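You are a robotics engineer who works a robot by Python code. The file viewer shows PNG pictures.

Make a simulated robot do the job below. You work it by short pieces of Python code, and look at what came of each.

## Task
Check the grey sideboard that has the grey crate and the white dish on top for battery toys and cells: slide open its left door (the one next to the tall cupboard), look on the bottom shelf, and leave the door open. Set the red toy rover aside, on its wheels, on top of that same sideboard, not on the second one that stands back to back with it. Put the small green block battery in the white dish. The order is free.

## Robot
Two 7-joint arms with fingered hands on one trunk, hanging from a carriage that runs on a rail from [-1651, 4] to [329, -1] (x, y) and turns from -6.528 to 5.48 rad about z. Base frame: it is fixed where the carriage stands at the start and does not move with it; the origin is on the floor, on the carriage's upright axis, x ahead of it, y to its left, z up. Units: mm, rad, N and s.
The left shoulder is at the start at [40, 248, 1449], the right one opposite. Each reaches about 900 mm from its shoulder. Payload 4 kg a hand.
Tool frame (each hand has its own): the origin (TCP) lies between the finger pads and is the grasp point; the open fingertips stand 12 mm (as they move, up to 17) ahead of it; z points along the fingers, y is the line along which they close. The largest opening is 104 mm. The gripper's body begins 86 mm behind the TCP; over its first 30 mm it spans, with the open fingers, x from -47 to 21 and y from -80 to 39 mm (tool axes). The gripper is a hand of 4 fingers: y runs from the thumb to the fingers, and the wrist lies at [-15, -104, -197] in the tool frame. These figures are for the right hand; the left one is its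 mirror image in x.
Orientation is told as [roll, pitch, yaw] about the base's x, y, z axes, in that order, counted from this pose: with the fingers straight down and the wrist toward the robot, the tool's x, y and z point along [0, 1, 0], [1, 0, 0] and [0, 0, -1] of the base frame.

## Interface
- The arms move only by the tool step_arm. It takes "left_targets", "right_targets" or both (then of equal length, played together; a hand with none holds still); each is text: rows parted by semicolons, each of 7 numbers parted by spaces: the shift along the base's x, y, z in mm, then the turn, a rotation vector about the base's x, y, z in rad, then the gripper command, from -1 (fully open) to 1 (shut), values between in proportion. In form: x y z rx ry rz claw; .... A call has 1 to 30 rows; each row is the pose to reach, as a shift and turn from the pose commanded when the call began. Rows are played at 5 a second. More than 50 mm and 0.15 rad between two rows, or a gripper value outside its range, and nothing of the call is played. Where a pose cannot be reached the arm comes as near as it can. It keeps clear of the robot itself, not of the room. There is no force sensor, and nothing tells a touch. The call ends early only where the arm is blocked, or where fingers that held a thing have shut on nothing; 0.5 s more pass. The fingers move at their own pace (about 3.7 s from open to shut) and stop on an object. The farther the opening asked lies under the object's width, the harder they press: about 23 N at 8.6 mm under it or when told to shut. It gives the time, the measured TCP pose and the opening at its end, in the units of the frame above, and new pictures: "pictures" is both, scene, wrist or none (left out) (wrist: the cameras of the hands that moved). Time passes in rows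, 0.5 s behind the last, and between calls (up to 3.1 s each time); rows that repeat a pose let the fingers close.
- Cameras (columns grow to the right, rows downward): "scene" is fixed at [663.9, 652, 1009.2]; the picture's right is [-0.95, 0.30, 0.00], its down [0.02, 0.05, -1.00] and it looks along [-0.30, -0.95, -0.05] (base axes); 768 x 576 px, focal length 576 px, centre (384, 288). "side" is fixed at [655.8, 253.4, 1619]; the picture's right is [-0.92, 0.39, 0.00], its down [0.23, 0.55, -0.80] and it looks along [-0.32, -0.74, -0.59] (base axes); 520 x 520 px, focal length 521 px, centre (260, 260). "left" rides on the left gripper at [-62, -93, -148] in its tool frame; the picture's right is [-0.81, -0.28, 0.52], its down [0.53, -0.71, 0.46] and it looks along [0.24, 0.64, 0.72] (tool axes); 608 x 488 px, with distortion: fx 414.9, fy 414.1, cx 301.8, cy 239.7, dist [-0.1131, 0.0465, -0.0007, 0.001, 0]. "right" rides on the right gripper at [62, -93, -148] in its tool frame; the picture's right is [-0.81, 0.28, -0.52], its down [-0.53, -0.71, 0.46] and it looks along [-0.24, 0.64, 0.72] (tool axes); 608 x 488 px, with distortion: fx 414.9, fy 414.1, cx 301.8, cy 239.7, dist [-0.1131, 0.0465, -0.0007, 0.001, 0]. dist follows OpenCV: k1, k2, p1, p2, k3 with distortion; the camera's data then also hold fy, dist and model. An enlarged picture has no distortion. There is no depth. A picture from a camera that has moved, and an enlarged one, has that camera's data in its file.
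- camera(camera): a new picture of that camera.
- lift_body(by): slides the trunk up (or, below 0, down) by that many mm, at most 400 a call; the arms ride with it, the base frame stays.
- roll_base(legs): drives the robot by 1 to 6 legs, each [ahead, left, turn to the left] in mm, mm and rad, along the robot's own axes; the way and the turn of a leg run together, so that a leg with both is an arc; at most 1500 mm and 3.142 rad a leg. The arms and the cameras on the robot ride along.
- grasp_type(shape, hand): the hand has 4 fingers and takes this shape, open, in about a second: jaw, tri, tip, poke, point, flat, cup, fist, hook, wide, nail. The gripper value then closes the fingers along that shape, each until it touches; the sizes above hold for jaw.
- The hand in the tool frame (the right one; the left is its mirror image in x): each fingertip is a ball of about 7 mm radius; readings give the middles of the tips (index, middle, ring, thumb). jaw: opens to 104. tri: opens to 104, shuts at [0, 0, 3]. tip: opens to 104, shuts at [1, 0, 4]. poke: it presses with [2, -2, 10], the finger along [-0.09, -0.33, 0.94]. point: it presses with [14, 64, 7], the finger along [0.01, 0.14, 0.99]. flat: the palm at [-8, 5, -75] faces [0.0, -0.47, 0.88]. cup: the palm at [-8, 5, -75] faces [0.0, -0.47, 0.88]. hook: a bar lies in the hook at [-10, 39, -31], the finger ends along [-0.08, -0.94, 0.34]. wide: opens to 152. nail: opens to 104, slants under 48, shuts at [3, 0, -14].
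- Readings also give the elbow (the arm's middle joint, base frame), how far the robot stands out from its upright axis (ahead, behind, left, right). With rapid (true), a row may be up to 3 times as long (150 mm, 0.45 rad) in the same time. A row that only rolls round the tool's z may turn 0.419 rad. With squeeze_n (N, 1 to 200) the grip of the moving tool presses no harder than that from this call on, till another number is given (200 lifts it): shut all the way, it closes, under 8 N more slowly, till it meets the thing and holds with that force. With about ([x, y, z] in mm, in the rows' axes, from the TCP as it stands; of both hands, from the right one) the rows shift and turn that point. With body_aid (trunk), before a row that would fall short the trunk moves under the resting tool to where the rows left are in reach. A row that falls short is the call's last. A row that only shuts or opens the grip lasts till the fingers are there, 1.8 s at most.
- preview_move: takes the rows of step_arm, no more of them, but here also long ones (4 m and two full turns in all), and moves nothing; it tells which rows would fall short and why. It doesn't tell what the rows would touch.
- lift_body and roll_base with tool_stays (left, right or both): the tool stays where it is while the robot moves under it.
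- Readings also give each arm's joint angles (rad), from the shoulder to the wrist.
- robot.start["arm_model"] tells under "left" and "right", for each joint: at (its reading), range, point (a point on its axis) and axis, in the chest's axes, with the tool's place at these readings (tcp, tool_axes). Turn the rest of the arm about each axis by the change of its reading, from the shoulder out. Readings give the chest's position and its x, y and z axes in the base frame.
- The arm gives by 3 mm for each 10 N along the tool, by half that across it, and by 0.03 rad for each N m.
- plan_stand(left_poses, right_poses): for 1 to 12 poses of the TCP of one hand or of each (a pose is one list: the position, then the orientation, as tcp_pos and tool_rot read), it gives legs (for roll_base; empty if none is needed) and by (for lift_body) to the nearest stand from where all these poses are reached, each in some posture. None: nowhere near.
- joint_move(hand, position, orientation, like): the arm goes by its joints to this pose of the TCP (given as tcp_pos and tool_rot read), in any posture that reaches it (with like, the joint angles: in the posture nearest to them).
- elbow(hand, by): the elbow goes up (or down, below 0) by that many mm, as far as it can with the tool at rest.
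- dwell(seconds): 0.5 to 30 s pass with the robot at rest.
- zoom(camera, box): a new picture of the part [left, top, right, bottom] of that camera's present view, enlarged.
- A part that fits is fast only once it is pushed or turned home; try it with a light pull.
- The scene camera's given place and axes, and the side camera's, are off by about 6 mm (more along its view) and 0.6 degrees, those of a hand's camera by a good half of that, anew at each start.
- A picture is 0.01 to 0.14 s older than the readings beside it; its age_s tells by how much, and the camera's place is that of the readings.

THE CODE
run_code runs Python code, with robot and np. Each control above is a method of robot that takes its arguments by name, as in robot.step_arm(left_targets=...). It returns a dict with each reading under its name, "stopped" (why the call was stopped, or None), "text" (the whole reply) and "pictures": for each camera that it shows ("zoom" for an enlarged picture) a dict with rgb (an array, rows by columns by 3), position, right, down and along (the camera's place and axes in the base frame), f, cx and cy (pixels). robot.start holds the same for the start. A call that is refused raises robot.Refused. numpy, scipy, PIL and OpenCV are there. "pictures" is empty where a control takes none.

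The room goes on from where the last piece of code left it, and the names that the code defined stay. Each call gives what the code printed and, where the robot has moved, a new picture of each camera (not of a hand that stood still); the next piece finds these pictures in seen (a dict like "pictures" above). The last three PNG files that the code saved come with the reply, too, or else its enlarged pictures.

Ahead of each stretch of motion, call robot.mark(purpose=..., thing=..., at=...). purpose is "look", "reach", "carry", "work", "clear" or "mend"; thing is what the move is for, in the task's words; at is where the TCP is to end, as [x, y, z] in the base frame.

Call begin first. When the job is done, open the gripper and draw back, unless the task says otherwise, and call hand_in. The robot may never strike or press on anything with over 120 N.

Request:
begin()

```text
The code runs in /workdir/runs/start0.
time: 0.0
left_tcp_pos: [458.5, -39.4, 1234.5]
left_tool_rot: [-0.001, 0.001, -0.001]
left_gripper_width: 103.6
left_shape: jaw
left_fingertips: [[-5.6, 58.5, 3.3], [11.0, 58.7, 3.7], [27.4, 60.1, -0.2], [0.5, -59.3, 1.9]]
left_joint angles: [0.585, -0.065, -0.799, 2.007, -0.098, -2.009, 0.756]
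left_elbow: [237.1, 204.9, 1191.9]
right_tcp_pos: [384.8, -400.8, 1280.1]
right_tool_rot: [-0.001, 0.0, -0.001]
right_gripper_width: 103.5
right_shape: jaw
right_fingertips: [[5.8, 58.4, 3.1], [-11.4, 58.8, 3.9], [-27.9, 58.7, -0.5], [0.4, -59.2, 2.6]]
right_joint angles: [-0.07, 0.733, 0.578, 2.428, 0.935, -1.817, 0.25]
right_elbow: [50.5, -477.5, 1216.7]
trunk travel left (down, up): [-571.0, 192.0]
robot x, y, heading: [-2.8, 0.1, -0.001]
stands out: [534.0, 94.0, 314.0, 555.0]
chest position: [0.9, -1.4, 1448.6]
chest axes: [[1.0, 0.0, 0.0], [0.0, 1.0, 0.0], [0.0, 0.0, 1.0]]
at 0 s; pictures: scene, right, left, side
```

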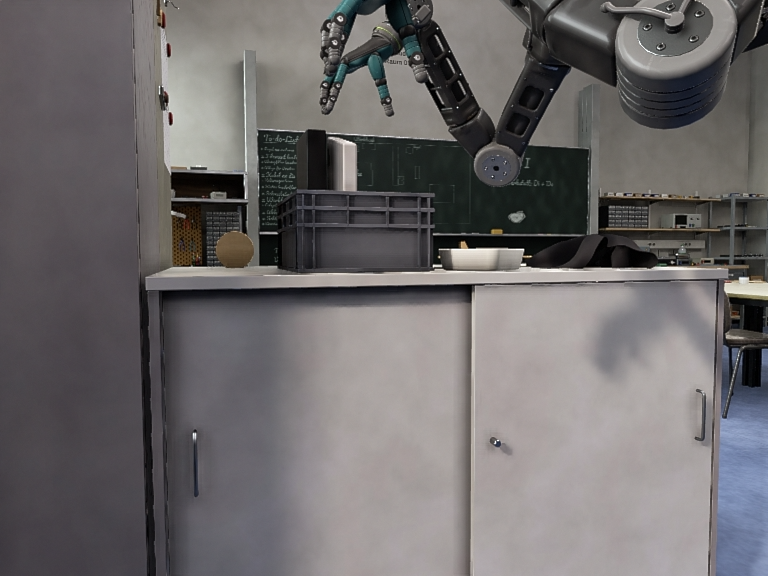

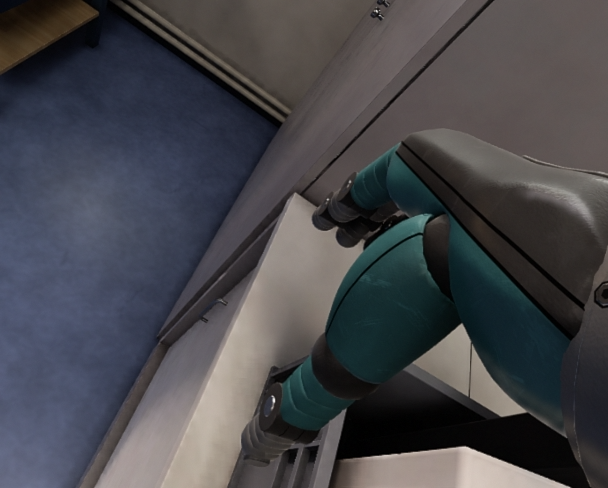

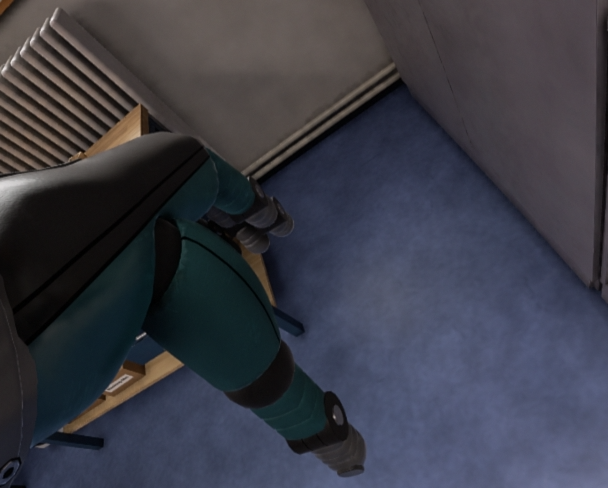

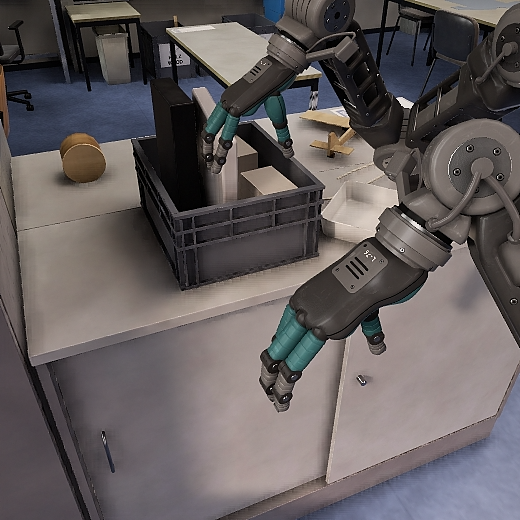

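```python
import json
s=robot.start
print(s.keys())
print(json.dumps(s['arm_model'],indent=0,default=str)[:5000])
for k,v in s['pictures'].items():
    print(k,{a:(b if a!='rgb' else b.shape) for a,b in v.items()})
print([m for m in dir(robot) if not m.startswith('_')])
r=robot.zoom(camera='scene',box=[140,400,268,528])
print(r['text'])
r2=robot.zoom(camera='side',box=[60,400,160,500])
```

```text
dict_keys(['stopped', 'text', 'time', 'left_tcp_pos', 'left_tool_rot', 'left_gripper_width', 'left_shape', 'left_fingertips', 'left_joint angles', 'left_elbow', 'right_tcp_pos', 'right_tool_rot', 'right_gripper_width', 'right_shape', 'right_fingertips', 'right_joint angles', 'right_elbow', 'trunk travel left (down, up)', 'robot x, y, heading', 'stands out', 'chest position', 'chest axes', 'pictures', 'arm_model'])
{
"left": {
"at": [
0.58521,
-0.06528,
-0.79988,
2.00678,
-0.09826,
-2.0094,
0.75625
],
"range": [
[
-1.15192,
2.96706
],
[
-0.40143,
2.56563
],
[
-2.56563,
2.56563
],
[
0.03491,
2.51327
],
[
-2.86234,
2.86234
],
[
-2.00713,
2.00713
],
[
-3.00197,
3.00197
]
],
"point": [
[
40.0,
176.5,
0.0
],
[
40.0,
248.3,
0.0
],
[
93.6,
241.9,
-81.0
],
[
235.9,
205.1,
-256.9
],
[
288.9,
124.1,
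-191.8
],
[
353.5,
-24.4,
-16.0
],
[
386.6,
-24.4,
-60.0
]
],
"axis": [
[
0.0,
-1.0,
0.0
],
[
0.8336,
0.0,
0.5523
],
[
-0.5512,
0.0652,
0.8319
],
[
-0.623,
-0.6953,
-0.3583
],
[
-0.2704,
0.6213,
-0.7355
],
[
-0.548,
-0.7274,
-0.413
],
[
-0.6018,
0.0,
0.7987
]
],
"slides": [
false,
false,
false,
false,
false,
false,
false
],
"tcp": [
458.0,
-39.4,
-213.3
],
"tool_axes": [
[
-0.0001,
1.0,
0.0
],
[
1.0,
0.0001,
-0.0001
],
[
-0.0001,
0.0,
-1.0
]
]
},
"right": {
"at": [
-0.07034,
0.73217,
0.57701,
2.42758,
0.93585,
-1.81724,
0.24958
],
"range": [
[
-1.15192,
2.96706
],
[
-0.40143,
2.56563
],
[
-2.56563,
2.56563
],
[
0.03491,
2.51327
],
[
-2.86234,
2.86234
],
[
-2.00713,
2.00713
],
[
-3.00197,
3.00197
]
],
"point": [
[
40.0,
-176.5,
0.0
],
[
40.0,
-248.3,
0.0
],
[
34.9,
-313.3,
-72.2
],
[
49.6,
-477.7,
-231.3
],
[
136.5,
-473.6,
-153.7
],
[
280.8,
-416.4,
28.1
],
[
313.9,
-416.4,
-15.8
]
],
"axis": [
[
0.0,
-1.0,
0.0
],
[
-0.9975,
0.0,
0.0702
],
[
-0.0522,
-0.6685,
-0.7419
],
[
-0.5048,
-0.6233,
0.5972
],
[
0.6038,
0.2394,
0.7603
],
[
0.1973,
-0.969,
0.1485
],
[
0.6018,
0.0001,
-0.7987
]
],
"slides": [
false,
false,
false,
false,
false,
false,
false
],
"tcp": [
385.2,
-401.4,
-169.2
],
"tool_axes": [
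[
0.0,
1.0,
0.0001
],
[
1.0,
0.0,
0.0
],
[
0.0,
0.0001,
-1.0
]
]
}
}
scene {'position': array([ 663.9,  652. , 1009.2]), 'right': array([-0.9527,  0.3038,  0.    ]), 'down': array([ 0.0163,  0.0511, -0.9986]), 'along': array([-0.3033, -0.9514, -0.0536]), 'f': 576.3, 'cx': 384.0, 'cy': 288.0, 'age_s': 0.044, 'rgb': (576, 768, 3)}
right {'position': array([ 292. , -339.5, 1426.9]), 'right': array([ 0.2741, -0.8114,  0.5163]), 'down': array([-0.7141, -0.5313, -0.4557]), 'along': array([ 0.6441, -0.2439, -0.725 ]), 'f': 414.9, 'cx': 301.8, 'cy': 239.7, 'fy': 414.1, 'dist': array([-0.1131,  0.0465, -0.0007,  0.001 ,  0.    ]), 'model': 'radial', 'age_s': 0.052, 'rgb': (488, 608, 3)}
left {'position': array([ 366.6, -100.2, 1384.6]), 'right': array([-0.2738, -0.8106, -0.5176]), 'down': array([-0.7131,  0.5322, -0.4562]), 'along': array([ 0.6453,  0.2442, -0.7239]), 'f': 414.9, 'cx': 301.8, 'cy': 239.7, 'fy': 414.1, 'dist': array([-0.1131,  0.0465, -0.0007,  0.001 ,  0.    ]), 'model': 'radial', 'age_s': 0.021, 'rgb': (488, 608, 3)}
side {'position': array([ 655.8,  253.4, 1619. ]), 'right': array([-0.9191,  0.3939,  0.    ]), 'down': array([ 0.2343,  0.5466, -0.804 ]), 'along': array([-0.3167, -0.739 , -0.5947]), 'f': 520.6, 'cx': 260.0, 'cy': 260.0, 'age_s': 0.038, 'rgb': (520, 520, 3)}
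['Refused', 'start']
4.50 times; it has an f, cx and cy of its own
at 0 s; pictures: 002_zoom.png, 003_zoom.png
```

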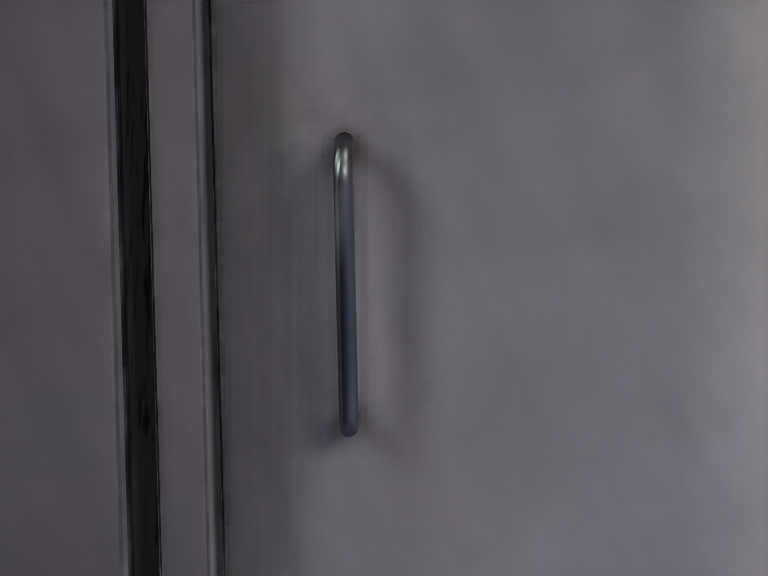

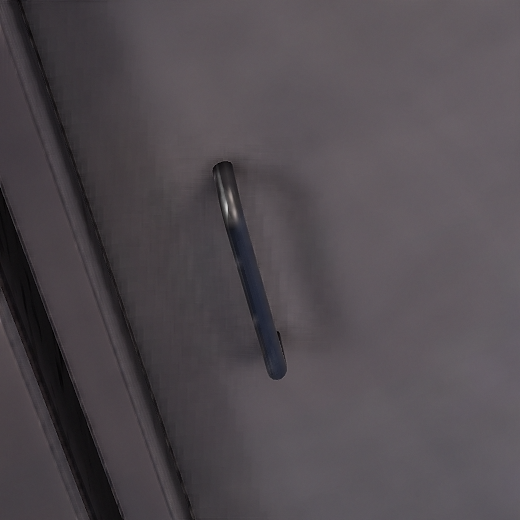

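```python
import cv2
from PIL import Image
from scipy.spatial.transform import Rotation as Rot
def ray(p,u,v):
    x=(u-p['cx'])/p['f']; y=(v-p['cy'])/p.get('fy',p['f'])
    if p.get('dist') is not None:
        K=np.array([[p['f'],0,p['cx']],[0,p['fy'],p['cy']],[0,0,1.]])
        x,y=cv2.undistortPointsIter(np.array([[[u,v]]],float),K,np.array(p['dist'],float),None,None,(3,50,1e-9))[0,0]
    d=np.array(p['along'])+x*np.array(p['right'])+y*np.array(p['down'])
    return np.array(p['position'],float),d/np.linalg.norm(d)
def tri(*rs):
    A=np.zeros((3,3));b=np.zeros(3)
    for o,d in rs:
        M=np.eye(3)-np.outer(d,d);A+=M;b+=M@o
    X=np.linalg.solve(A,b)
    return X.round(1),[round(float(np.linalg.norm(np.cross(X-o,d))),1) for o,d in rs]
def hit(r,ax,val):
    o,d=r; return (o+d*(val-o[ax])/d[ax]).round(1)
def proj(p,X):
    X=np.atleast_2d(np.array(X,float))-np.array(p['position'])
    z=X@np.array(p['along']);x=X@np.array(p['right'])/z;y=X@np.array(p['down'])/z
    if p.get('dist') is not None:
        k1,k2,p1,p2,k3=p['dist'];r2=x*x+y*y;g=1+k1*r2+k2*r2*r2
        x,y=x*g+2*p1*x*y+p2*(r2+2*x*x),y*g+p1*(r2+2*y*y)+2*p2*x*y
    return np.c_[x*p['f']+p['cx'],y*p.get('fy',p['f'])+p['cy']]
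def zoom(cam,box):
    return robot.zoom(camera=cam,box=[int(b) for b in box])['pictures']['zoom']
def save(p,name,gain=1.0,gamma=1.0,scale=1):
    im=p['rgb'] if isinstance(p,dict) else p
    im=np.clip(255*(im/255.*gain)**gamma,0,255).astype(np.uint8)
    if scale!=1: im=cv2.resize(im,None,fx=scale,fy=scale,interpolation=cv2.INTER_CUBIC)
    Image.fromarray(im).save(name)
P0=robot.start['pictures']
zs=r['pictures']['zoom'];zd=r2['pictures']['zoom']
print(tri(ray(zs,344,150),ray(zd,230,205)))
print(tri(ray(zs,349,428),ray(zd,277,370)))
print('top front left corner',tri(ray(P0['scene'],146,277),ray(P0['side'],29,357),ray(P0['right'],294,193)))
print('lock',tri(ray(P0['scene'],496,442),ray(P0['side'],363,381)))
print('door edge top',tri(ray(P0['scene'],474,286),ray(P0['side'],350,300)))
print('crate fl bottom',tri(ray(P0['scene'],298,272),ray(P0['side'],181,291)))
print('crate fr bottom',tri(ray(P0['scene'],433,271),ray(P0['side'],319,254)))
print('crate fr top',tri(ray(P0['scene'],435,194),ray(P0['side'],325,186)))
print('crate fl top',tri(ray(P0['scene'],297,190),ray(P0['side'],174,216)))
zr=zoom('right',[170,270,260,350])
za=zoom('side',[290,130,450,290])
zb=zoom('scene',[420,200,740,330])
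```

```text
(array([ 687.9, -465.6,  680.8]), [9.9, 9.9])
(array([ 688.3, -467.3,  562.3]), [10.4, 10.4])
top front left corner (array([ 764.7, -450. ,  975.3]), [9.1, 7.7, 2.1])
lock (array([  76. , -431.7,  613.4]), [8.2, 8.2])
door edge top (array([ 167.6, -384.6,  948.1]), [20.1, 20.1])
crate fl bottom (array([ 484.5, -509.5,  978.6]), [8.5, 8.5])
crate fr bottom (array([ 186. , -513.4,  977.7]), [5.5, 5.5])
crate fr top (array([ 187. , -506.9, 1142.9]), [7.5, 7.5])
crate fl top (array([ 482.4, -514.2, 1143.3]), [6.5, 6.5])
at 0 s; pictures: 004_zoom.png, 005_zoom.png, 006_zoom.png
```

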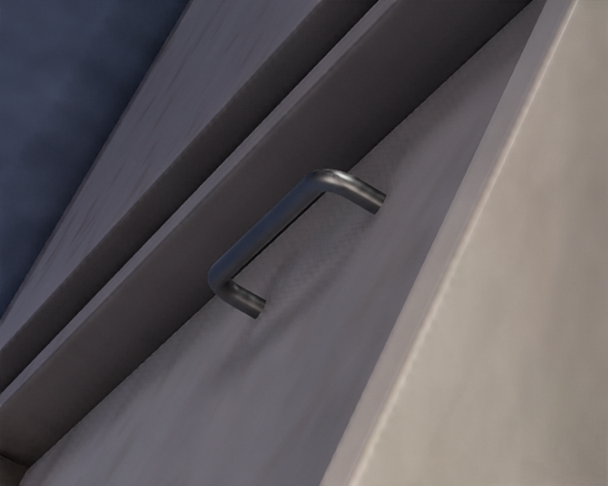

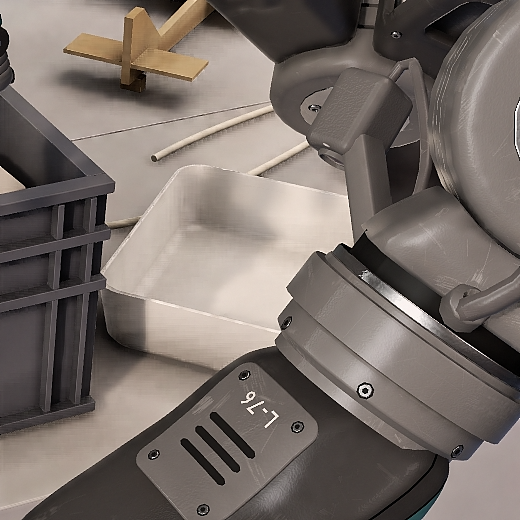

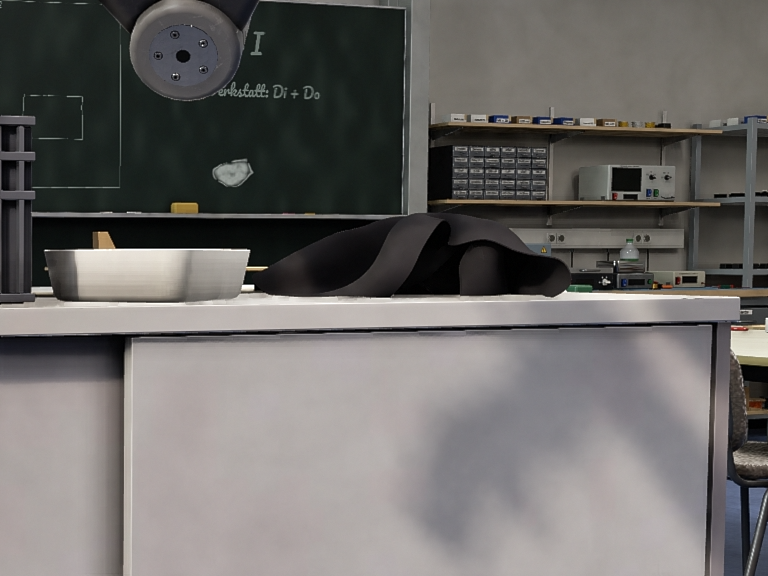

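```python
R0=np.array([[0,1,0],[1,0,0],[0,0,-1.]]).T
def toolR(rpy): return Rot.from_euler('xyz',rpy).as_matrix()@R0
def rpy_of(R): return Rot.from_matrix(R@R0.T).as_euler('xyz')
def tips(s,h):
    return np.array(s[h+'_tcp_pos'])+np.array(s[h+'_fingertips'])@toolR(s[h+'_tool_rot']).T
def draw(p,pts,name,gamma=0.8,col=(255,0,0),rad=4):
    im=np.clip(255*(p['rgb']/255.)**gamma,0,255).astype(np.uint8).copy()
    for i,(u,v) in enumerate(proj(p,pts)):
        if abs(u)<5000 and abs(v)<5000:
            cv2.circle(im,(int(round(u)),int(round(v))),rad,col,1)
    Image.fromarray(im).save(name)
T=np.vstack([tips(s,'left'),tips(s,'right')])
print(T.round(1))
c1=zoom('scene',[290,20,450,140]);draw(c1,T,'a.png')
c2=zoom('side',[250,290,400,440]);draw(c2,T,'b.png')
c3=zoom('side',[190,90,310,210]);draw(c3,T,'c.png')
print(hit(ray(P0['side'],327,483),1,-470),hit(ray(P0['side'],497,414),1,-470),hit(ray(P0['side'],488,441),1,-460))
```

```text
[[ 517.   -45.1 1231.1]
 [ 517.2  -28.5 1230.7]
 [ 518.6  -12.1 1234.6]
 [ 399.2  -38.8 1232.7]
 [ 443.2 -395.1 1277. ]
 [ 443.6 -412.3 1276.2]
 [ 443.5 -428.8 1280.6]
 [ 325.6 -400.3 1277.5]]
[ 122.8 -470.   123.2] [-554.4 -470.   105.8] [-552.8 -460.   -37.7]
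at 0 s; pictures: a.png, b.png, c.png
```

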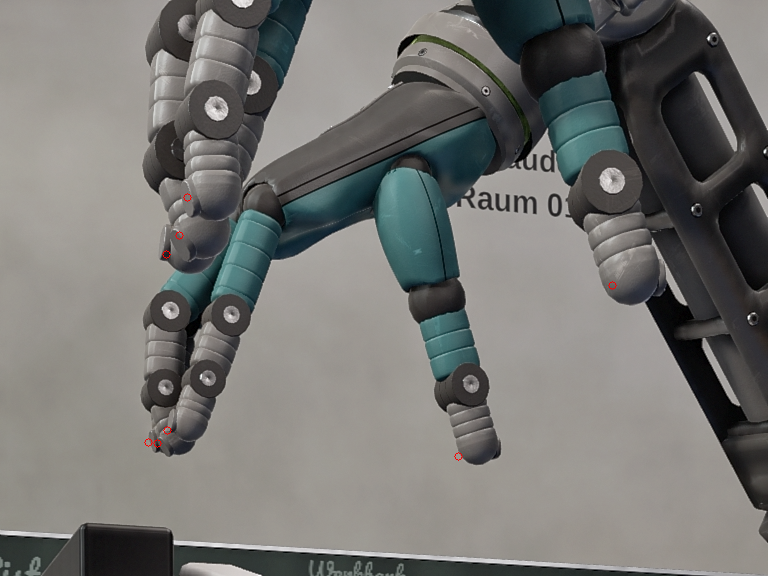

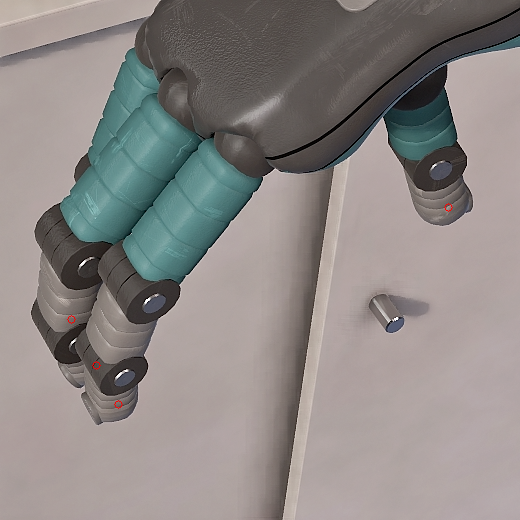

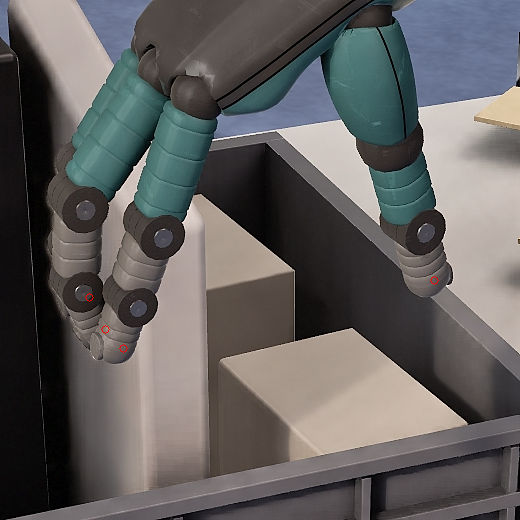

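```python
d1=zoom('scene',[120,245,216,317]);d2=zoom('side',[0,320,87,407]);d3=zoom('right',[250,160,350,240])
save(d1,'a.png',gamma=.7);save(d2,'b.png',gamma=.7);save(d3,'c.png',gamma=.7)
```

```text
at 0 s; pictures: a.png, b.png, c.png
```

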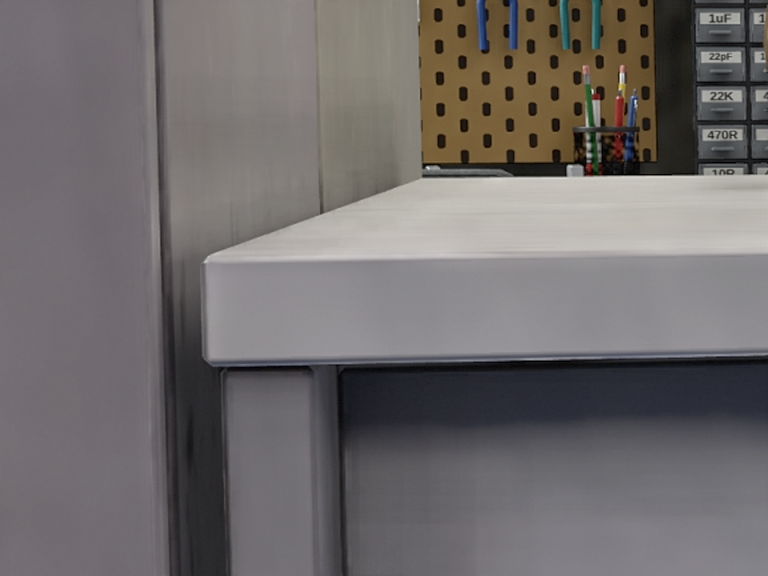

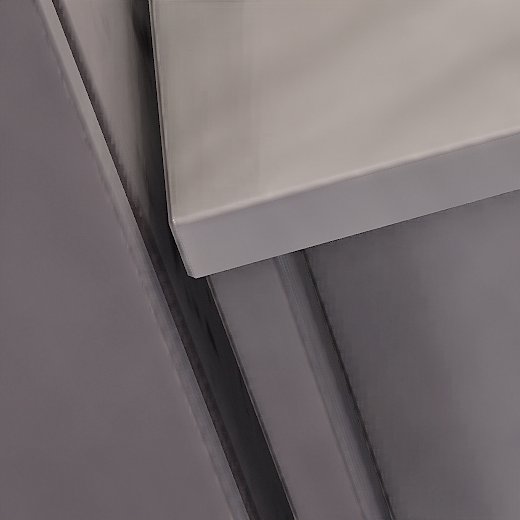

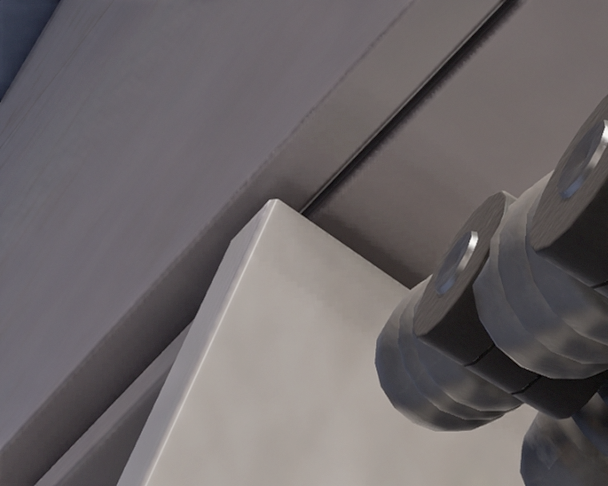

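```python
e1=zoom('scene',[270,170,450,305]);e2=zoom('side',[160,150,340,330]);e3=zoom('scene',[440,400,568,496])
save(e1,'a.png',gamma=.7);save(e2,'b.png',gamma=.7,scale=2);save(e3,'c.png',gamma=.9)
```

```text
at 0 s; pictures: a.png, b.png, c.png
```

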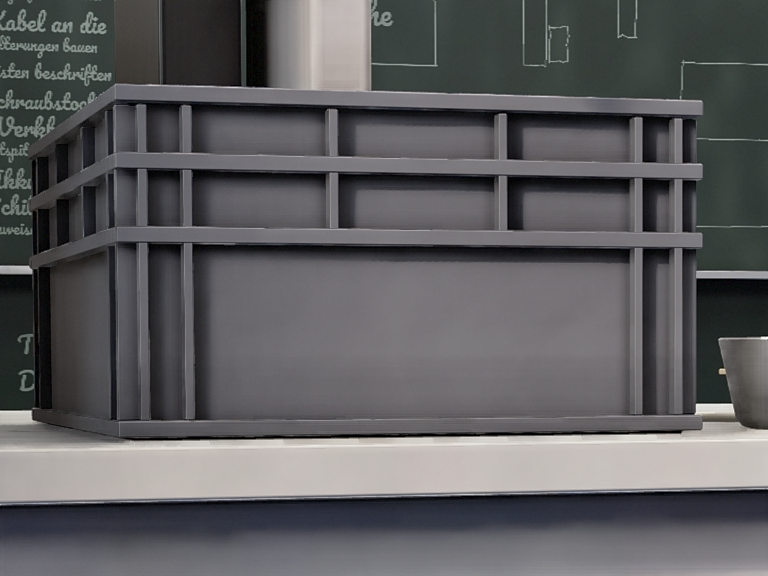

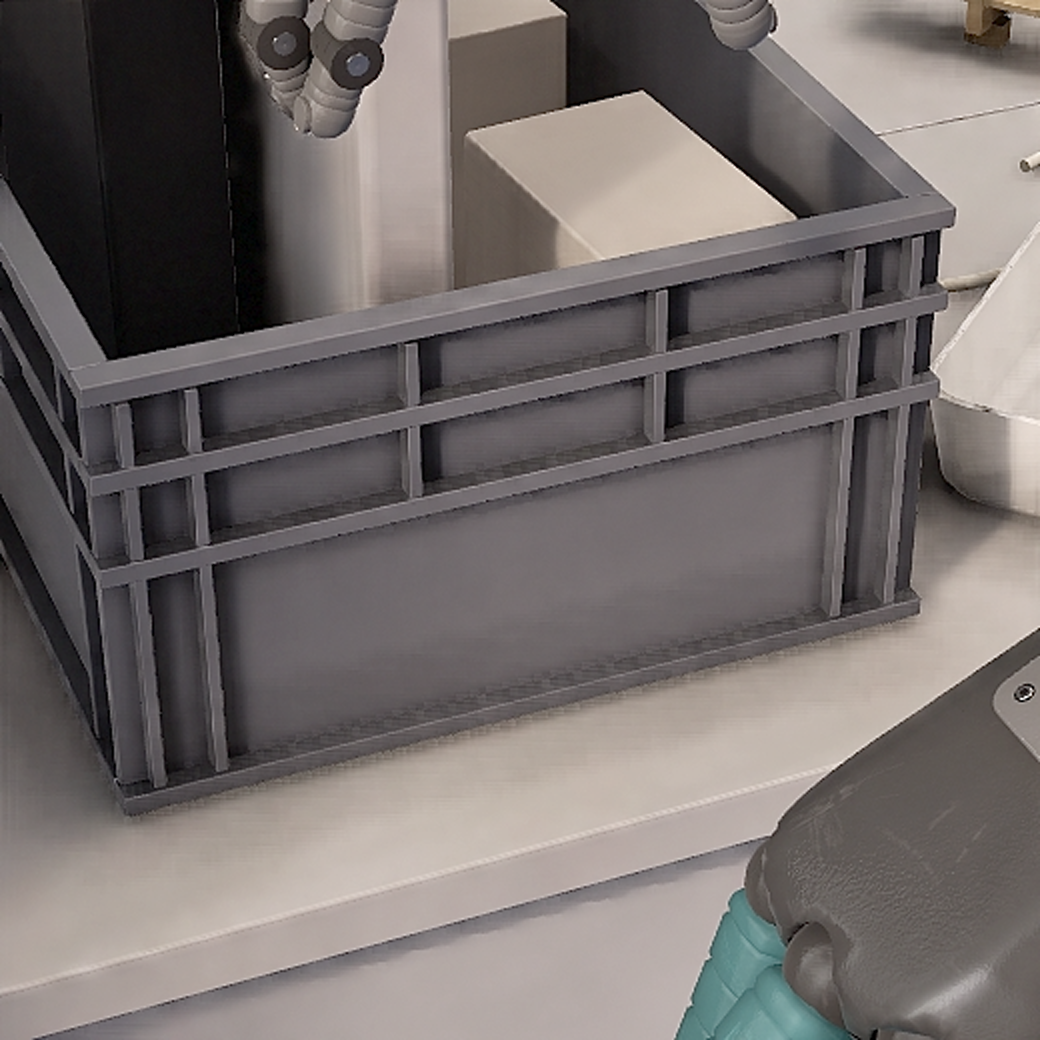

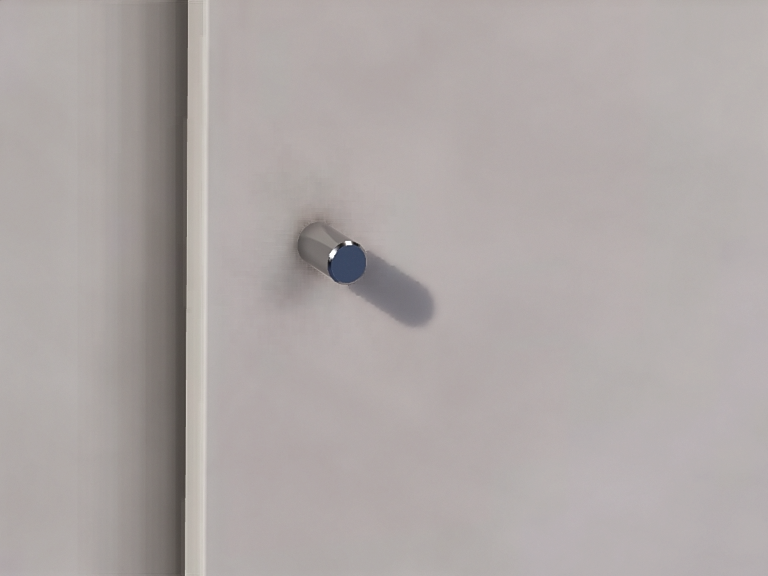

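```python
from scipy.optimize import least_squares
CAL={k:np.zeros(6) for k in ['scene','side','right','left']}
def corr(p,name,c=None):
    c=CAL[name] if c is None else c
    M=np.c_[p['right'],p['down'],p['along']]
    M2=M@Rot.from_rotvec(c[3:]).as_matrix()
    q=dict(p);q['position']=np.array(p['position'])+M@c[:3];q['right'],q['down'],q['along']=M2.T
    return q
known=[('scene',c1,(632,279),T[3]),('scene',c1,(478,447),T[7]),('scene',c1,(214,196),T[2]),('scene',c1,(178,438),T[4]),
 ('side',c2,(441,205),T[3]),('side',c2,(113,403),T[2]),('side',c3,(425,277),T[7]),('side',c3,(117,347),T[4])]
free={'corner':[('scene',d1,(204,262)),('side',d2,(171,221)),('right',d3,(275,199))],
 'cornerb':[('scene',d1,(206,365)),('side',d2,(191,278)),('right',d3,(230,241))],
 'cflt':[('scene',e1,(114,84)),('side',e2,(38,194))],
 'cfrt':[('scene',e1,(703,101)),('side',e2,(478,104))],
 'cflb':[('scene',e1,(119,437)),('side',e2,(63.5,407))],
 'cfrb':[('scene',e1,(703,429)),('side',e2,(459.5,306))],
 'lock':[('scene',e3,(347,262)),('side',c2,(395,324))],
 'htop':[('scene',zs,(344,150)),('side',zd,(232,211)),('right',zr,(320,179))],
 'hbot':[('scene',zs,(349,426)),('side',zd,(277,367)),('right',zr,(218,281))],
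 'htopbase':[('scene',zs,(343,141)),('side',zd,(222,169)),('right',zr,(381,204))],
}
def bundle():
    names=list(CAL);fk=list(free)
    x0=np.r_[np.concatenate([CAL[n] for n in names]),np.concatenate([tri(*[ray(p,*uv) for n,p,uv in free[k]])[0] for k in fk])]
    def res(x,show=False):
        cs={n:x[6*i:6*i+6] for i,n in enumerate(names)};out=[]
        for n in names:
            k=1 if n in('scene','side') else .55
            out+=list(cs[n]/(k*np.array([4,4,7,.007,.007,.007])))
        for n,p,uv,X in known:
            o,d=ray(corr(p,n,cs[n]),*uv);e=np.cross(X-o,d);out+=list(e/1.2)
            if show:print('known',n,np.linalg.norm(e).round(1))
        for j,k in enumerate(fk):
            X=x[24+3*j:27+3*j];es=[]
            for n,p,uv in free[k]:
                o,d=ray(corr(p,n,cs[n]),*uv);e=np.cross(X-o,d);out+=list(e/1.0);es.append(np.linalg.norm(e).round(1))
            if show:print(k,X.round(1),es)
        PP={k:x[24+3*j:27+3*j] for j,k in enumerate(fk)}
        out+=[(PP['cflt'][2]-PP['cfrt'][2])/1,(PP['cflb'][2]-PP['cfrb'][2])/1,(PP['htop'][0]-PP['hbot'][0])/1,(PP['htop'][1]-PP['hbot'][1])/1]
        return np.array(out)
    sol=least_squares(res,x0,x_scale=np.r_[np.tile([1,1,1,.001,.001,.001],4),np.ones(3*len(fk))])
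    for i,n in enumerate(names):CAL[n]=sol.x[6*i:6*i+6];print(n,CAL[n].round(4))
    res(sol.x,True)
bundle()
SC=corr(P0['scene'],'scene');SD=corr(P0['side'],'side')
```

```text
scene [-3.1109e+00  1.5119e+00 -2.8583e+00 -4.0000e-04 -6.2000e-03  8.4000e-03]
side [-5.4720e-01  1.7088e+00  2.6898e+00  2.1000e-03  5.0000e-03  7.0000e-04]
right [-7.8930e-01 -1.7600e-02 -2.1377e+00 -1.6000e-03 -4.1000e-03  9.0000e-04]
left [ 0. -0.  0.  0.  0. -0.]
known scene 0.3
known scene 2.3
known scene 1.1
known scene 4.1
known side 0.7
known side 0.5
known side 0.5
known side 1.6
corner [ 767.4 -449.6  974.4] [np.float64(0.2), np.float64(0.3), np.float64(0.1)]
cornerb [ 767.6 -448.8  951.7] [np.float64(0.2), np.float64(0.4), np.float64(0.2)]
cflt [ 486.8 -509.2 1143.4] [np.float64(0.6), np.float64(0.5)]
cfrt [ 190.2 -505.3 1143. ] [np.float64(0.4), np.float64(0.3)]
cflb [ 486.5 -510.   977.8] [np.float64(0.3), np.float64(0.2)]
cfrb [ 190.  -507.1  977.5] [np.float64(0.3), np.float64(0.2)]
lock [  78.1 -429.3  607.9] [np.float64(0.4), np.float64(0.4)]
htop [ 691.1 -465.1  680.1] [np.float64(1.4), np.float64(1.0), np.float64(1.6)]
hbot [ 691.9 -466.1  565.5] [np.float64(1.3), np.float64(1.3), np.float64(1.0)]
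htopbase [ 692.2 -486.6  679.3] [np.float64(0.4), np.float64(0.7), np.float64(1.0)]
at 0 s; pictures: none, as the robot has not moved
```

```python
np.set_printoptions(suppress=True,linewidth=160)
ZR=corr(zr,'right');RR=corr(P0['right'],'right')
for n,uv in dict(topbase=(381,204),botbase=(260,309),topbend=(320,179),botbend=(218,281),mid=(268,228),midA=(262,221),midB=(276,237)).items():print(n,hit(ray(ZR,*uv),0,691.5))
print('top front edge',[hit(ray(SD,*uv),2,975) for uv in [(29,357),(160,322),(300,283)]])
print('seam',[hit(ray(SD,*uv),2,975) for uv in [(18,231),(139,207),(320,172),(372,162)]])
print('top right',hit(ray(SC,728,268),1,-449))
print('cupb edge',hit(ray(corr(d1,'scene'),143,100),1,-430), hit(ray(corr(d2,'side'),140,250),1,-430),hit(ray(corr(d2,'side'),140,250),1,-400))
print('side inner', hit(ray(corr(d1,'scene'),313,400),1,-457), hit(ray(corr(d1,'scene'),340,400),1,-490))
print('right door edge',hit(ray(corr(e3,'scene'),207,300),1,-462),hit(ray(corr(e3,'scene'),186,300),1,-480),hit(ray(corr(c2,'side'),327,300),1,-462))
print('lock base',tri(ray(corr(e3,'scene'),317,243),ray(corr(c2,'side'),380,304)))
f1=zoom('side',[170,420,370,520]);save(f1,'a.png',gamma=.7,scale=2)
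f2=zoom('right',[70,300,250,450]);save(f2,'b.png',gamma=.7)
f3=zoom('side',[380,340,520,520]);save(f3,'c.png',gamma=.7)
```

```text
topbase [ 691.5 -486.6  682.3]
botbase [ 691.5 -485.6  565.1]
topbend [ 691.5 -465.   676.2]
botbend [ 691.5 -466.2  568.6]
mid [ 691.5 -464.8  625.8]
midA [ 691.5 -461.3  628.2]
midB [ 691.5 -469.3  622.8]
top front edge [array([ 766.9, -448.5,  975. ]), array([ 546.5, -445. ,  975. ]), array([ 266.3, -445.1,  975. ])]
seam [array([ 762.8, -860.7,  975. ]), array([ 490. , -858.2,  975. ]), array([   0.1, -849. ,  975. ]), array([-163. , -845.6,  975. ])]
top right [-564.4 -449.   973.1]
cupb edge [ 776.7 -430.  1010.5] [ 774.2 -430.   985. ] [ 769.  -400.  1012.8]
side inner [ 746.  -457.   942.7] [ 742.5 -490.   940.6]
right door edge [ 117.2 -462.   587.8] [ 116.8 -480.   582. ] [ 115.  -462.   615.7]
lock base (array([  79.2, -448.6,  609.1]), [0.9, 0.9])
at 0 s; pictures: a.png, b.png, c.png
```

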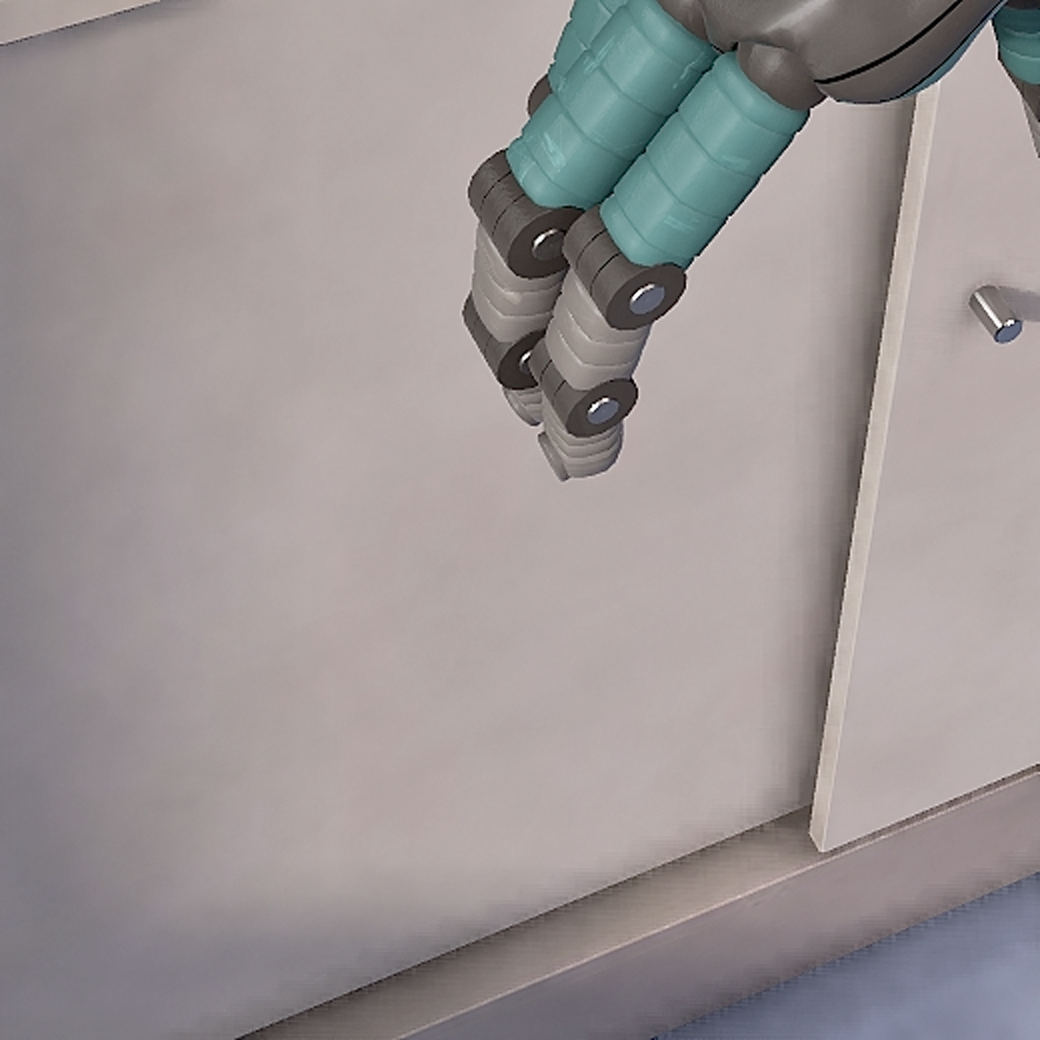

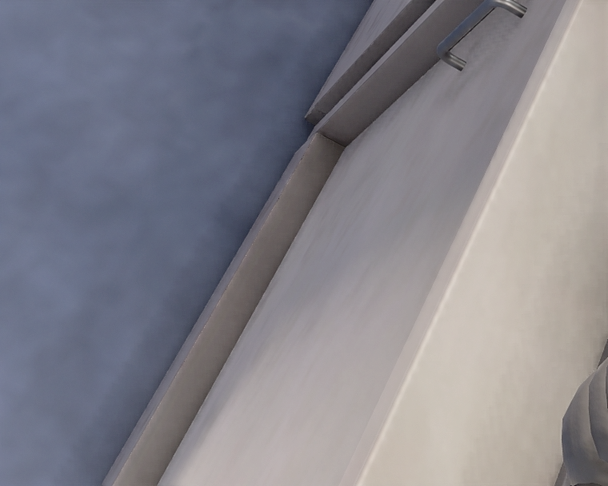

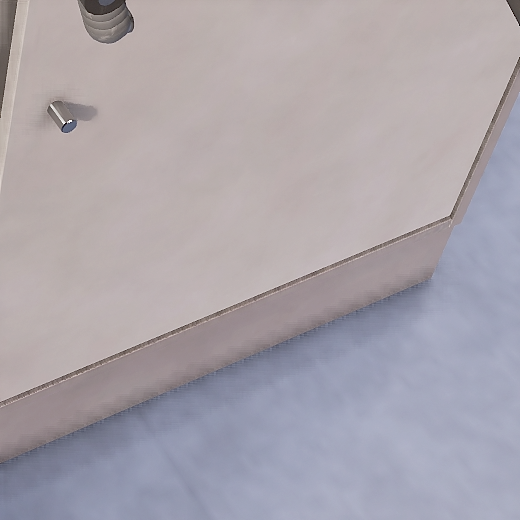

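```python
F1=corr(f1,'side');F2=corr(f2,'right');F3=corr(f3,'side')
print('floor line',[hit(ray(F3,*uv),2,0) for uv in [(0,463),(430,279)]],hit(ray(F1,330,519),2,0))
print('plinth top',[hit(ray(F3,*uv),1,-447) for uv in [(0,408),(450,221)]],[hit(ray(F1,*uv),1,-448) for uv in [(200,519),(411,428)]])
print('corner via right', hit(ray(F2,315,130),0,746),hit(ray(F2,345,147),0,746),hit(ray(F2,315,130),1,-449),hit(ray(F2,305,117),2,0))
print('door bottom', [hit(ray(F1,*uv),1,-486) for uv in [(120,519),(405,402)]])
AM=robot.start['arm_model']
def fk(h,q):
    m=AM[h];Tm=np.eye(4);pts=[];axs=[]
    for i in range(7):
        p=np.array(m['point'][i]);a=np.array(m['axis'][i]);a=a/np.linalg.norm(a)
        pts.append(Tm[:3,:3]@p+Tm[:3,3]);axs.append(Tm[:3,:3]@a)
        R=Rot.from_rotvec(a*(q[i]-m['at'][i])).as_matrix()
        A=np.eye(4);A[:3,:3]=R;A[:3,3]=p-R@p;Tm=Tm@A
    return Tm[:3,:3]@np.array(m['tcp'])+Tm[:3,3],Tm[:3,:3]@np.array(m['tool_axes']).T,np.array(pts),np.array(axs)
for h in('left','right'):
    p,R,pts,ax=fk(h,np.zeros(7));print(h,p.round(1),R.round(3),pts.round(1),ax.round(3),sep='\n')
```

```text
floor line [array([  61.6, -461.1,    0. ]), array([-550. , -454.9,    0. ])] [ 217.1 -460.1    0. ]
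plinth top [array([  86. , -447. ,  149.1]), array([-526.7, -447. ,  136.8])] [array([ 388.6, -448. ,  154.6]), array([ 127.2, -448. ,  156.9])]
corner via right [ 746.  -450.7  155.3] [ 746.  -485.4  152.1] [ 739.1 -449.   174.5] [ 809.3 -447.6    0. ]
door bottom [array([ 467.4, -486. ,  147.5]), array([ 112.5, -486. ,  142.9])]
left
[   4.7  233.3 -896.5]
[[-0.     0.799 -0.602]
 [ 1.     0.    -0.   ]
 [ 0.    -0.602 -0.799]]
[[  40.   176.5    0. ]
 [  40.   248.3    0. ]
 [  39.9  248.2  -97.3]
 [  70.7  248.3 -324.5]
 [  40.   248.3 -437. ]
 [  40.   248.3 -676. ]
 [  39.9  248.3 -731.1]]
[[ 0. -1.  0.]
 [ 1.  0. -0.]
 [ 0. -0.  1.]
 [ 0. -1. -0.]
 [ 0. -0.  1.]
 [ 0. -1. -0.]
 [ 0.  0.  1.]]
right
[   4.8 -233.3 -896.4]
[[ 0.     0.799 -0.602]
 [ 1.    -0.    -0.   ]
 [-0.    -0.602 -0.799]]
[[  40.  -176.5    0. ]
 [  40.  -248.3    0. ]
 [  40.  -248.3  -97.3]
 [  70.9 -248.3 -324.4]
 [  40.1 -248.2 -436.9]
 [  40.2 -248.3 -675.9]
 [  40.2 -248.3 -730.9]]
[[ 0. -1.  0.]
 [-1.  0. -0.]
 [ 0. -0. -1.]
 [ 0. -1.  0.]
 [-0. -0. -1.]
 [-0. -1.  0.]
 [ 0. -0. -1.]]
at 0 s; pictures: none, as the robot has not moved
```

```python
def Rz(a): return Rot.from_euler('z',a).as_matrix()
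def wfk(h,q,st):
    # st=(x,y,heading,chest z)
    p,R,pts,ax=fk(h,q);B=Rz(st[2]);o=np.array([st[0],st[1],st[3]])
    return B@p+o,B@R,pts@B.T+o,ax@B.T
def ik(h,P,R,st,q0,w=0.3,elb=None):
    lo,hi=np.array(AM[h]['range']).T
    q0=np.clip(q0,lo+1e-3,hi-1e-3)
    def res(q):
        p,Rq,pts,_=wfk(h,q,st)
        e=np.r_[p-P,300*Rot.from_matrix(Rq@R.T).as_rotvec(),w*(q-q0)]
        if elb is not None:e=np.r_[e,0.01*(pts[3]-elb)]
        return e
    sol=least_squares(res,q0,bounds=(lo,hi),max_nfev=60)
    return sol.x,np.linalg.norm(sol.fun[:6])
def margin(h,q):
    lo,hi=np.array(AM[h]['range']).T;return np.minimum(q-lo,hi-q).min()
print('white binder',tri(ray(SC,343,139),ray(RR,465,446)), hit(ray(SC,356,142),1,-540),hit(ray(SC,310,129),1,-530))
print(robot.preview_move(left_targets='50 0 -50 0 0 0 -1')['text'])
Rd=toolR([-np.pi/2+0.26,0,0]);print(Rd.round(2))
poses=[[x,-465,630,-np.pi/2+0.26,0,0] for x in(691,520,350,185)]
print(robot.plan_stand(left_poses=poses)['text'])
print(robot.plan_stand(right_poses=poses)['text'])
print(robot.plan_stand(left_poses=[[500,-600,170,0,-0.3,-1.57]])['text'])
print(robot.plan_stand(right_poses=[[500,-600,170,0,-0.3,-1.57]])['text'])
```

```text
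white binder (array([ 381.5, -536.3, 1253.7]), [2.2, 2.2]) [ 354.4 -540.  1250.8] [ 453.9 -530.  1270.1]
every row is in reach
left fingertips at the last pose, as now bent (base frame): [[566.0, -45.0, 1183.0], [567.0, -28.0, 1182.0], [568.0, -11.0, 1186.0], [449.0, -39.0, 1184.0]]
[[ 0.    1.    0.  ]
 [ 0.26  0.   -0.97]
 [-0.97  0.   -0.26]]
legs: [[0.0, 0.0, -1.571]]
by: -500.0
legs: [[150.0, -0.4, 0.0]]
by: -400.0
legs: None
by: None
legs: None
by: None
at 0 s; pictures: scene, side
```

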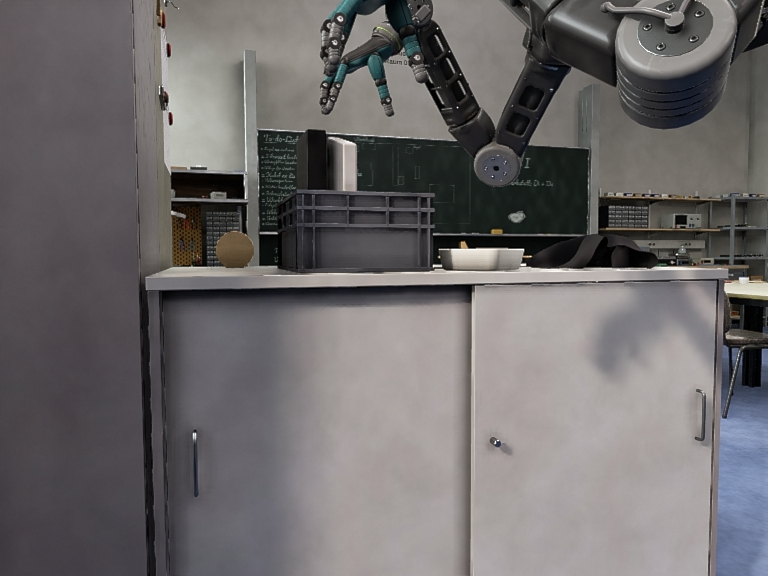

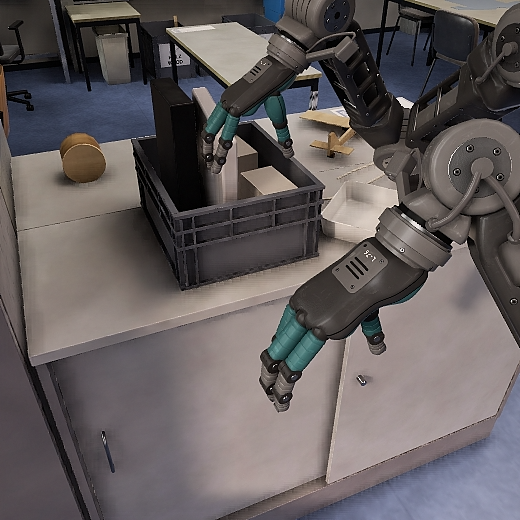

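```python
rng=np.random.default_rng(0)
def swivel_family(h,P,R,st,n=36):
    # all postures by elbow swivel
    sg=1 if h=='left' else -1
    S=np.array([st[0],st[1],st[3]])+Rz(st[2])@np.array([40,248.3*sg,0])
    W=P+R@np.array([15*sg,-104.5,-197.3])
    d=np.linalg.norm(W-S)
    return S,W,d
qL0=np.array(s['left_joint angles']);qR0=np.array(s['right_joint angles'])
for hd in(-1.57,-1.9,-2.2):
  for cx in(150,329):
    for cz in(900,1050):
        st=(cx,0,hd,cz);q=np.array([0.2,0.3,0,1.2,-1.2,0,0]);print('stand',st,'right tcp',wfk('right',qR0,st)[0].round())
        for x in(691,520,350,185):
            q,e=ik('left',np.array([x,-465,630.]),Rd,st,q)
            pts=wfk('left',q,st)[2]
            print('   ',x,q.round(2),round(e,1),'m',margin('left',q).round(2),'elbow',pts[3].round())
```

```text
stand (150, 0, -1.57, 900) right tcp [-252. -386.  731.]
    691 [-0.09 -0.25  0.75  2.14  0.16 -0.56  1.13] 0.0 m 0.15 elbow [339. -34. 580.]
    520 [-0.4  -0.4   0.21  2.31 -0.76 -0.5   1.89] 0.0 m 0.0 elbow [277.  49. 611.]
    350 [-0.51 -0.38 -0.33  2.2  -1.55 -0.79  2.48] 0.0 m 0.02 elbow [269.  79. 625.]
    185 [-0.33 -0.4  -0.68  1.85 -1.79 -1.2   2.66] 0.0 m 0.0 elbow [254.  33. 617.]
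stand (150, 0, -1.57, 1050) right tcp [-252. -386.  881.]
    691 [-0.2  -0.15  0.66  1.73  0.14 -0.12  1.27] 0.0 m 0.25 elbow [368.  -0. 728.]
    520 [-0.43 -0.19  0.17  1.88 -1.48 -0.44  2.88] 0.0 m 0.12 elbow [343.  65. 746.]
    350 [-0.41 -0.16 -0.29  1.78 -1.68 -0.9   3.  ] 0.0 m 0.0 elbow [339.  60. 746.]
    185 [-0.13 -0.17 -0.74  1.48 -1.57 -1.39  3.  ] 9.9 m 0.0 elbow [324. -20. 733.]
stand (329, 0, -1.57, 900) right tcp [ -73. -386.  731.]
    691 [-0.41 -0.4   0.18  2.32 -0.82 -0.51  1.93] 0.0 m 0.0 elbow [456.  53. 612.]
    520 [-0.5  -0.38 -0.35  2.19 -1.58 -0.82  2.5 ] 0.0 m 0.03 elbow [448.  78. 625.]
    350 [-0.3  -0.4  -0.7   1.81 -1.78 -1.25  2.67] 0.0 m 0.0 elbow [432.  25. 615.]
    185 [ 0.47 -0.4  -1.28  1.2  -1.06 -2.01  2.93] 2.6 m 0.0 elbow [ 423. -177.  648.]
stand (329, 0, -1.57, 1050) right tcp [ -73. -386.  881.]
    691 [-0.38 -0.4   0.31  1.88  1.46  0.25 -0.24] 0.0 m 0.0 elbow [459.  45. 758.]
    520 [-0.46 -0.4  -0.14  1.77  1.2   0.7  -0.06] 0.0 m 0.0 elbow [446.  65. 771.]
    350 [-0.26 -0.4  -0.52  1.4   1.23  1.19 -0.03] 0.0 m 0.0 elbow [436.  11. 760.]
    185 [ 0.54 -0.4  -1.57  0.82  2.5   1.91  0.26] 20.1 m 0.0 elbow [ 422. -187.  804.]
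stand (150, 0, -1.9, 900) right tcp [-355. -235.  731.]
    691 [-0.3  -0.25  1.12  2.24  0.35 -0.52  1.24] 0.0 m 0.15 elbow [348. -22. 589.]
    520 [-0.63 -0.4   0.48  2.47 -0.79 -0.53  2.21] 0.0 m 0.0 elbow [315.  67. 638.]
    350 [-0.68 -0.4  -0.13  2.39 -1.57 -0.85  2.62] 0.0 m 0.0 elbow [301.  78. 649.]
    185 [-0.44 -0.4  -0.48  2.05 -1.83 -1.25  2.7 ] 0.0 m 0.0 elbow [272.  23. 623.]
stand (150, 0, -1.9, 1050) right tcp [-355. -235.  881.]
    691 [-0.39 -0.2   0.96  1.81  0.23 -0.07  1.39] 0.0 m 0.2 elbow [369.  -4. 745.]
    520 [-0.55 -0.4   0.53  2.02 -1.54 -0.33  3.  ] 4.7 m 0.0 elbow [310.  48. 776.]
    350 [-0.59 -0.14 -0.11  1.98 -1.57 -1.02  3.  ] 13.6 m 0.0 elbow [375.  41. 766.]
    185 [-0.27 -0.1  -0.53  1.69 -1.57 -1.49  3.  ] 13.8 m 0.0 elbow [346. -45. 733.]
stand (329, 0, -1.9, 900) right tcp [-176. -235.  731.]
    691 [-0.64 -0.4   0.45  2.47 -0.85 -0.54  2.24] 0.0 m 0.0 elbow [494.  69. 639.]
    520 [-0.67 -0.4  -0.16  2.38 -1.6  -0.87  2.63] 0.0 m 0.0 elbow [479.  76. 649.]
    350 [-0.41 -0.4  -0.51  2.01 -1.83 -1.29  2.7 ] 0.0 m 0.0 elbow [448.  15. 621.]
    185 [ 0.11 -0.4  -0.77  1.45 -1.62 -1.81  2.79] 0.0 m 0.0 elbow [ 395. -120.  614.]
stand (329, 0, -1.9, 1050) right tcp [-176. -235.  881.]
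    691 [-0.56 -0.4   0.51  2.01  1.5   0.36 -0.04] 0.0 m 0.0 elbow [489.  50. 778.]
    520 [-0.59 -0.4   0.03  1.94  1.28  0.8   0.  ] 0.0 m 0.0 elbow [477.  56. 785.]
    350 [-0.37 -0.4  -0.31  1.61  1.24  1.23 -0.01] 0.0 m 0.0 elbow [449.   1. 764.]
    185 [ 0.16 -0.4  -0.71  0.98  1.63  1.76  0.09] 0.0 m 0.0 elbow [ 391. -137.  767.]
stand (150, 0, -2.2, 900) right tcp [-402.  -75.  731.]
    691 [-0.66  2.01 -1.32  2.2  -0.23 -1.7  -1.36] 0.0 m 0.3 elbow [ 532. -419.  982.]
    520 [-0.16  1.85 -1.34  2.51 -0.22 -2.01 -1.93] 2.0 m 0.0 elbow [ 576. -380.  959.]
    350 [ 1.45  1.63 -2.57  2.51 -0.29 -2.01 -2.42] 79.6 m 0.0 elbow [ 593. -365.  875.]
    185 [ 1.81  0.18 -2.57  2.24  1.42 -2.01 -1.51] 8.6 m 0.0 elbow [ 174. -462.  951.]
stand (150, 0, -2.2, 1050) right tcp [-402.  -75.  881.]
    691 [-0.81  1.52 -0.94  1.79 -0.34 -1.66 -1.64] 0.0 m 0.34 elbow [ 598. -355. 1009.]
    520 [-0.59  1.35 -0.86  2.05 -0.42 -1.93 -2.09] 0.0 m 0.07 elbow [ 600. -333.  960.]
    350 [-0.47  0.81 -0.65  2.05 -0.86 -2.01 -2.75] 0.0 m 0.0 elbow [ 558. -239.  828.]
    185 [-0.17  0.36 -0.74  1.79 -1.12 -2.01 -3.  ] 11.9 m 0.0 elbow [ 423. -210.  740.]
stand (329, 0, -2.2, 900) right tcp [-223.  -75.  731.]
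    691 [ 0.21  1.82 -1.66  2.51 -0.3  -2.01 -2.05] 4.2 m 0.0 elbow [ 774. -357.  948.]
    520 [ 1.47  1.61 -2.57  2.51 -0.27 -2.01 -2.42] 84.2 m 0.0 elbow [ 768. -371.  874.]
    350 [ 1.81  0.15 -2.57  2.2   1.43 -2.01 -1.52] 1.7 m 0.0 elbow [ 344. -457.  950.]
    185 [ 1.78 -0.16 -2.45  1.69  1.55 -2.01 -1.85] 0.0 m 0.0 elbow [ 264. -392.  942.]
stand (329, 0, -2.2, 1050) right tcp [-223.  -75.  881.]
    691 [-1.06  1.   -0.21  2.06 -0.75 -1.75 -2.42] 0.0 m 0.09 elbow [ 809. -221.  936.]
    520 [-0.56  0.67 -0.51  2.05 -1.   -1.91 -2.85] 0.0 m 0.1 elbow [ 728. -195.  812.]
    350 [-0.14  0.33 -0.75  1.76 -1.13 -2.01 -3.  ] 14.4 m 0.0 elbow [ 589. -210.  736.]
    185 [ 0.18 -0.1  -0.77  1.22 -1.22 -2.01 -3.  ] 12.9 m 0.0 elbow [ 415. -210.  739.]
at 0 s; pictures: none, as the robot has not moved
```

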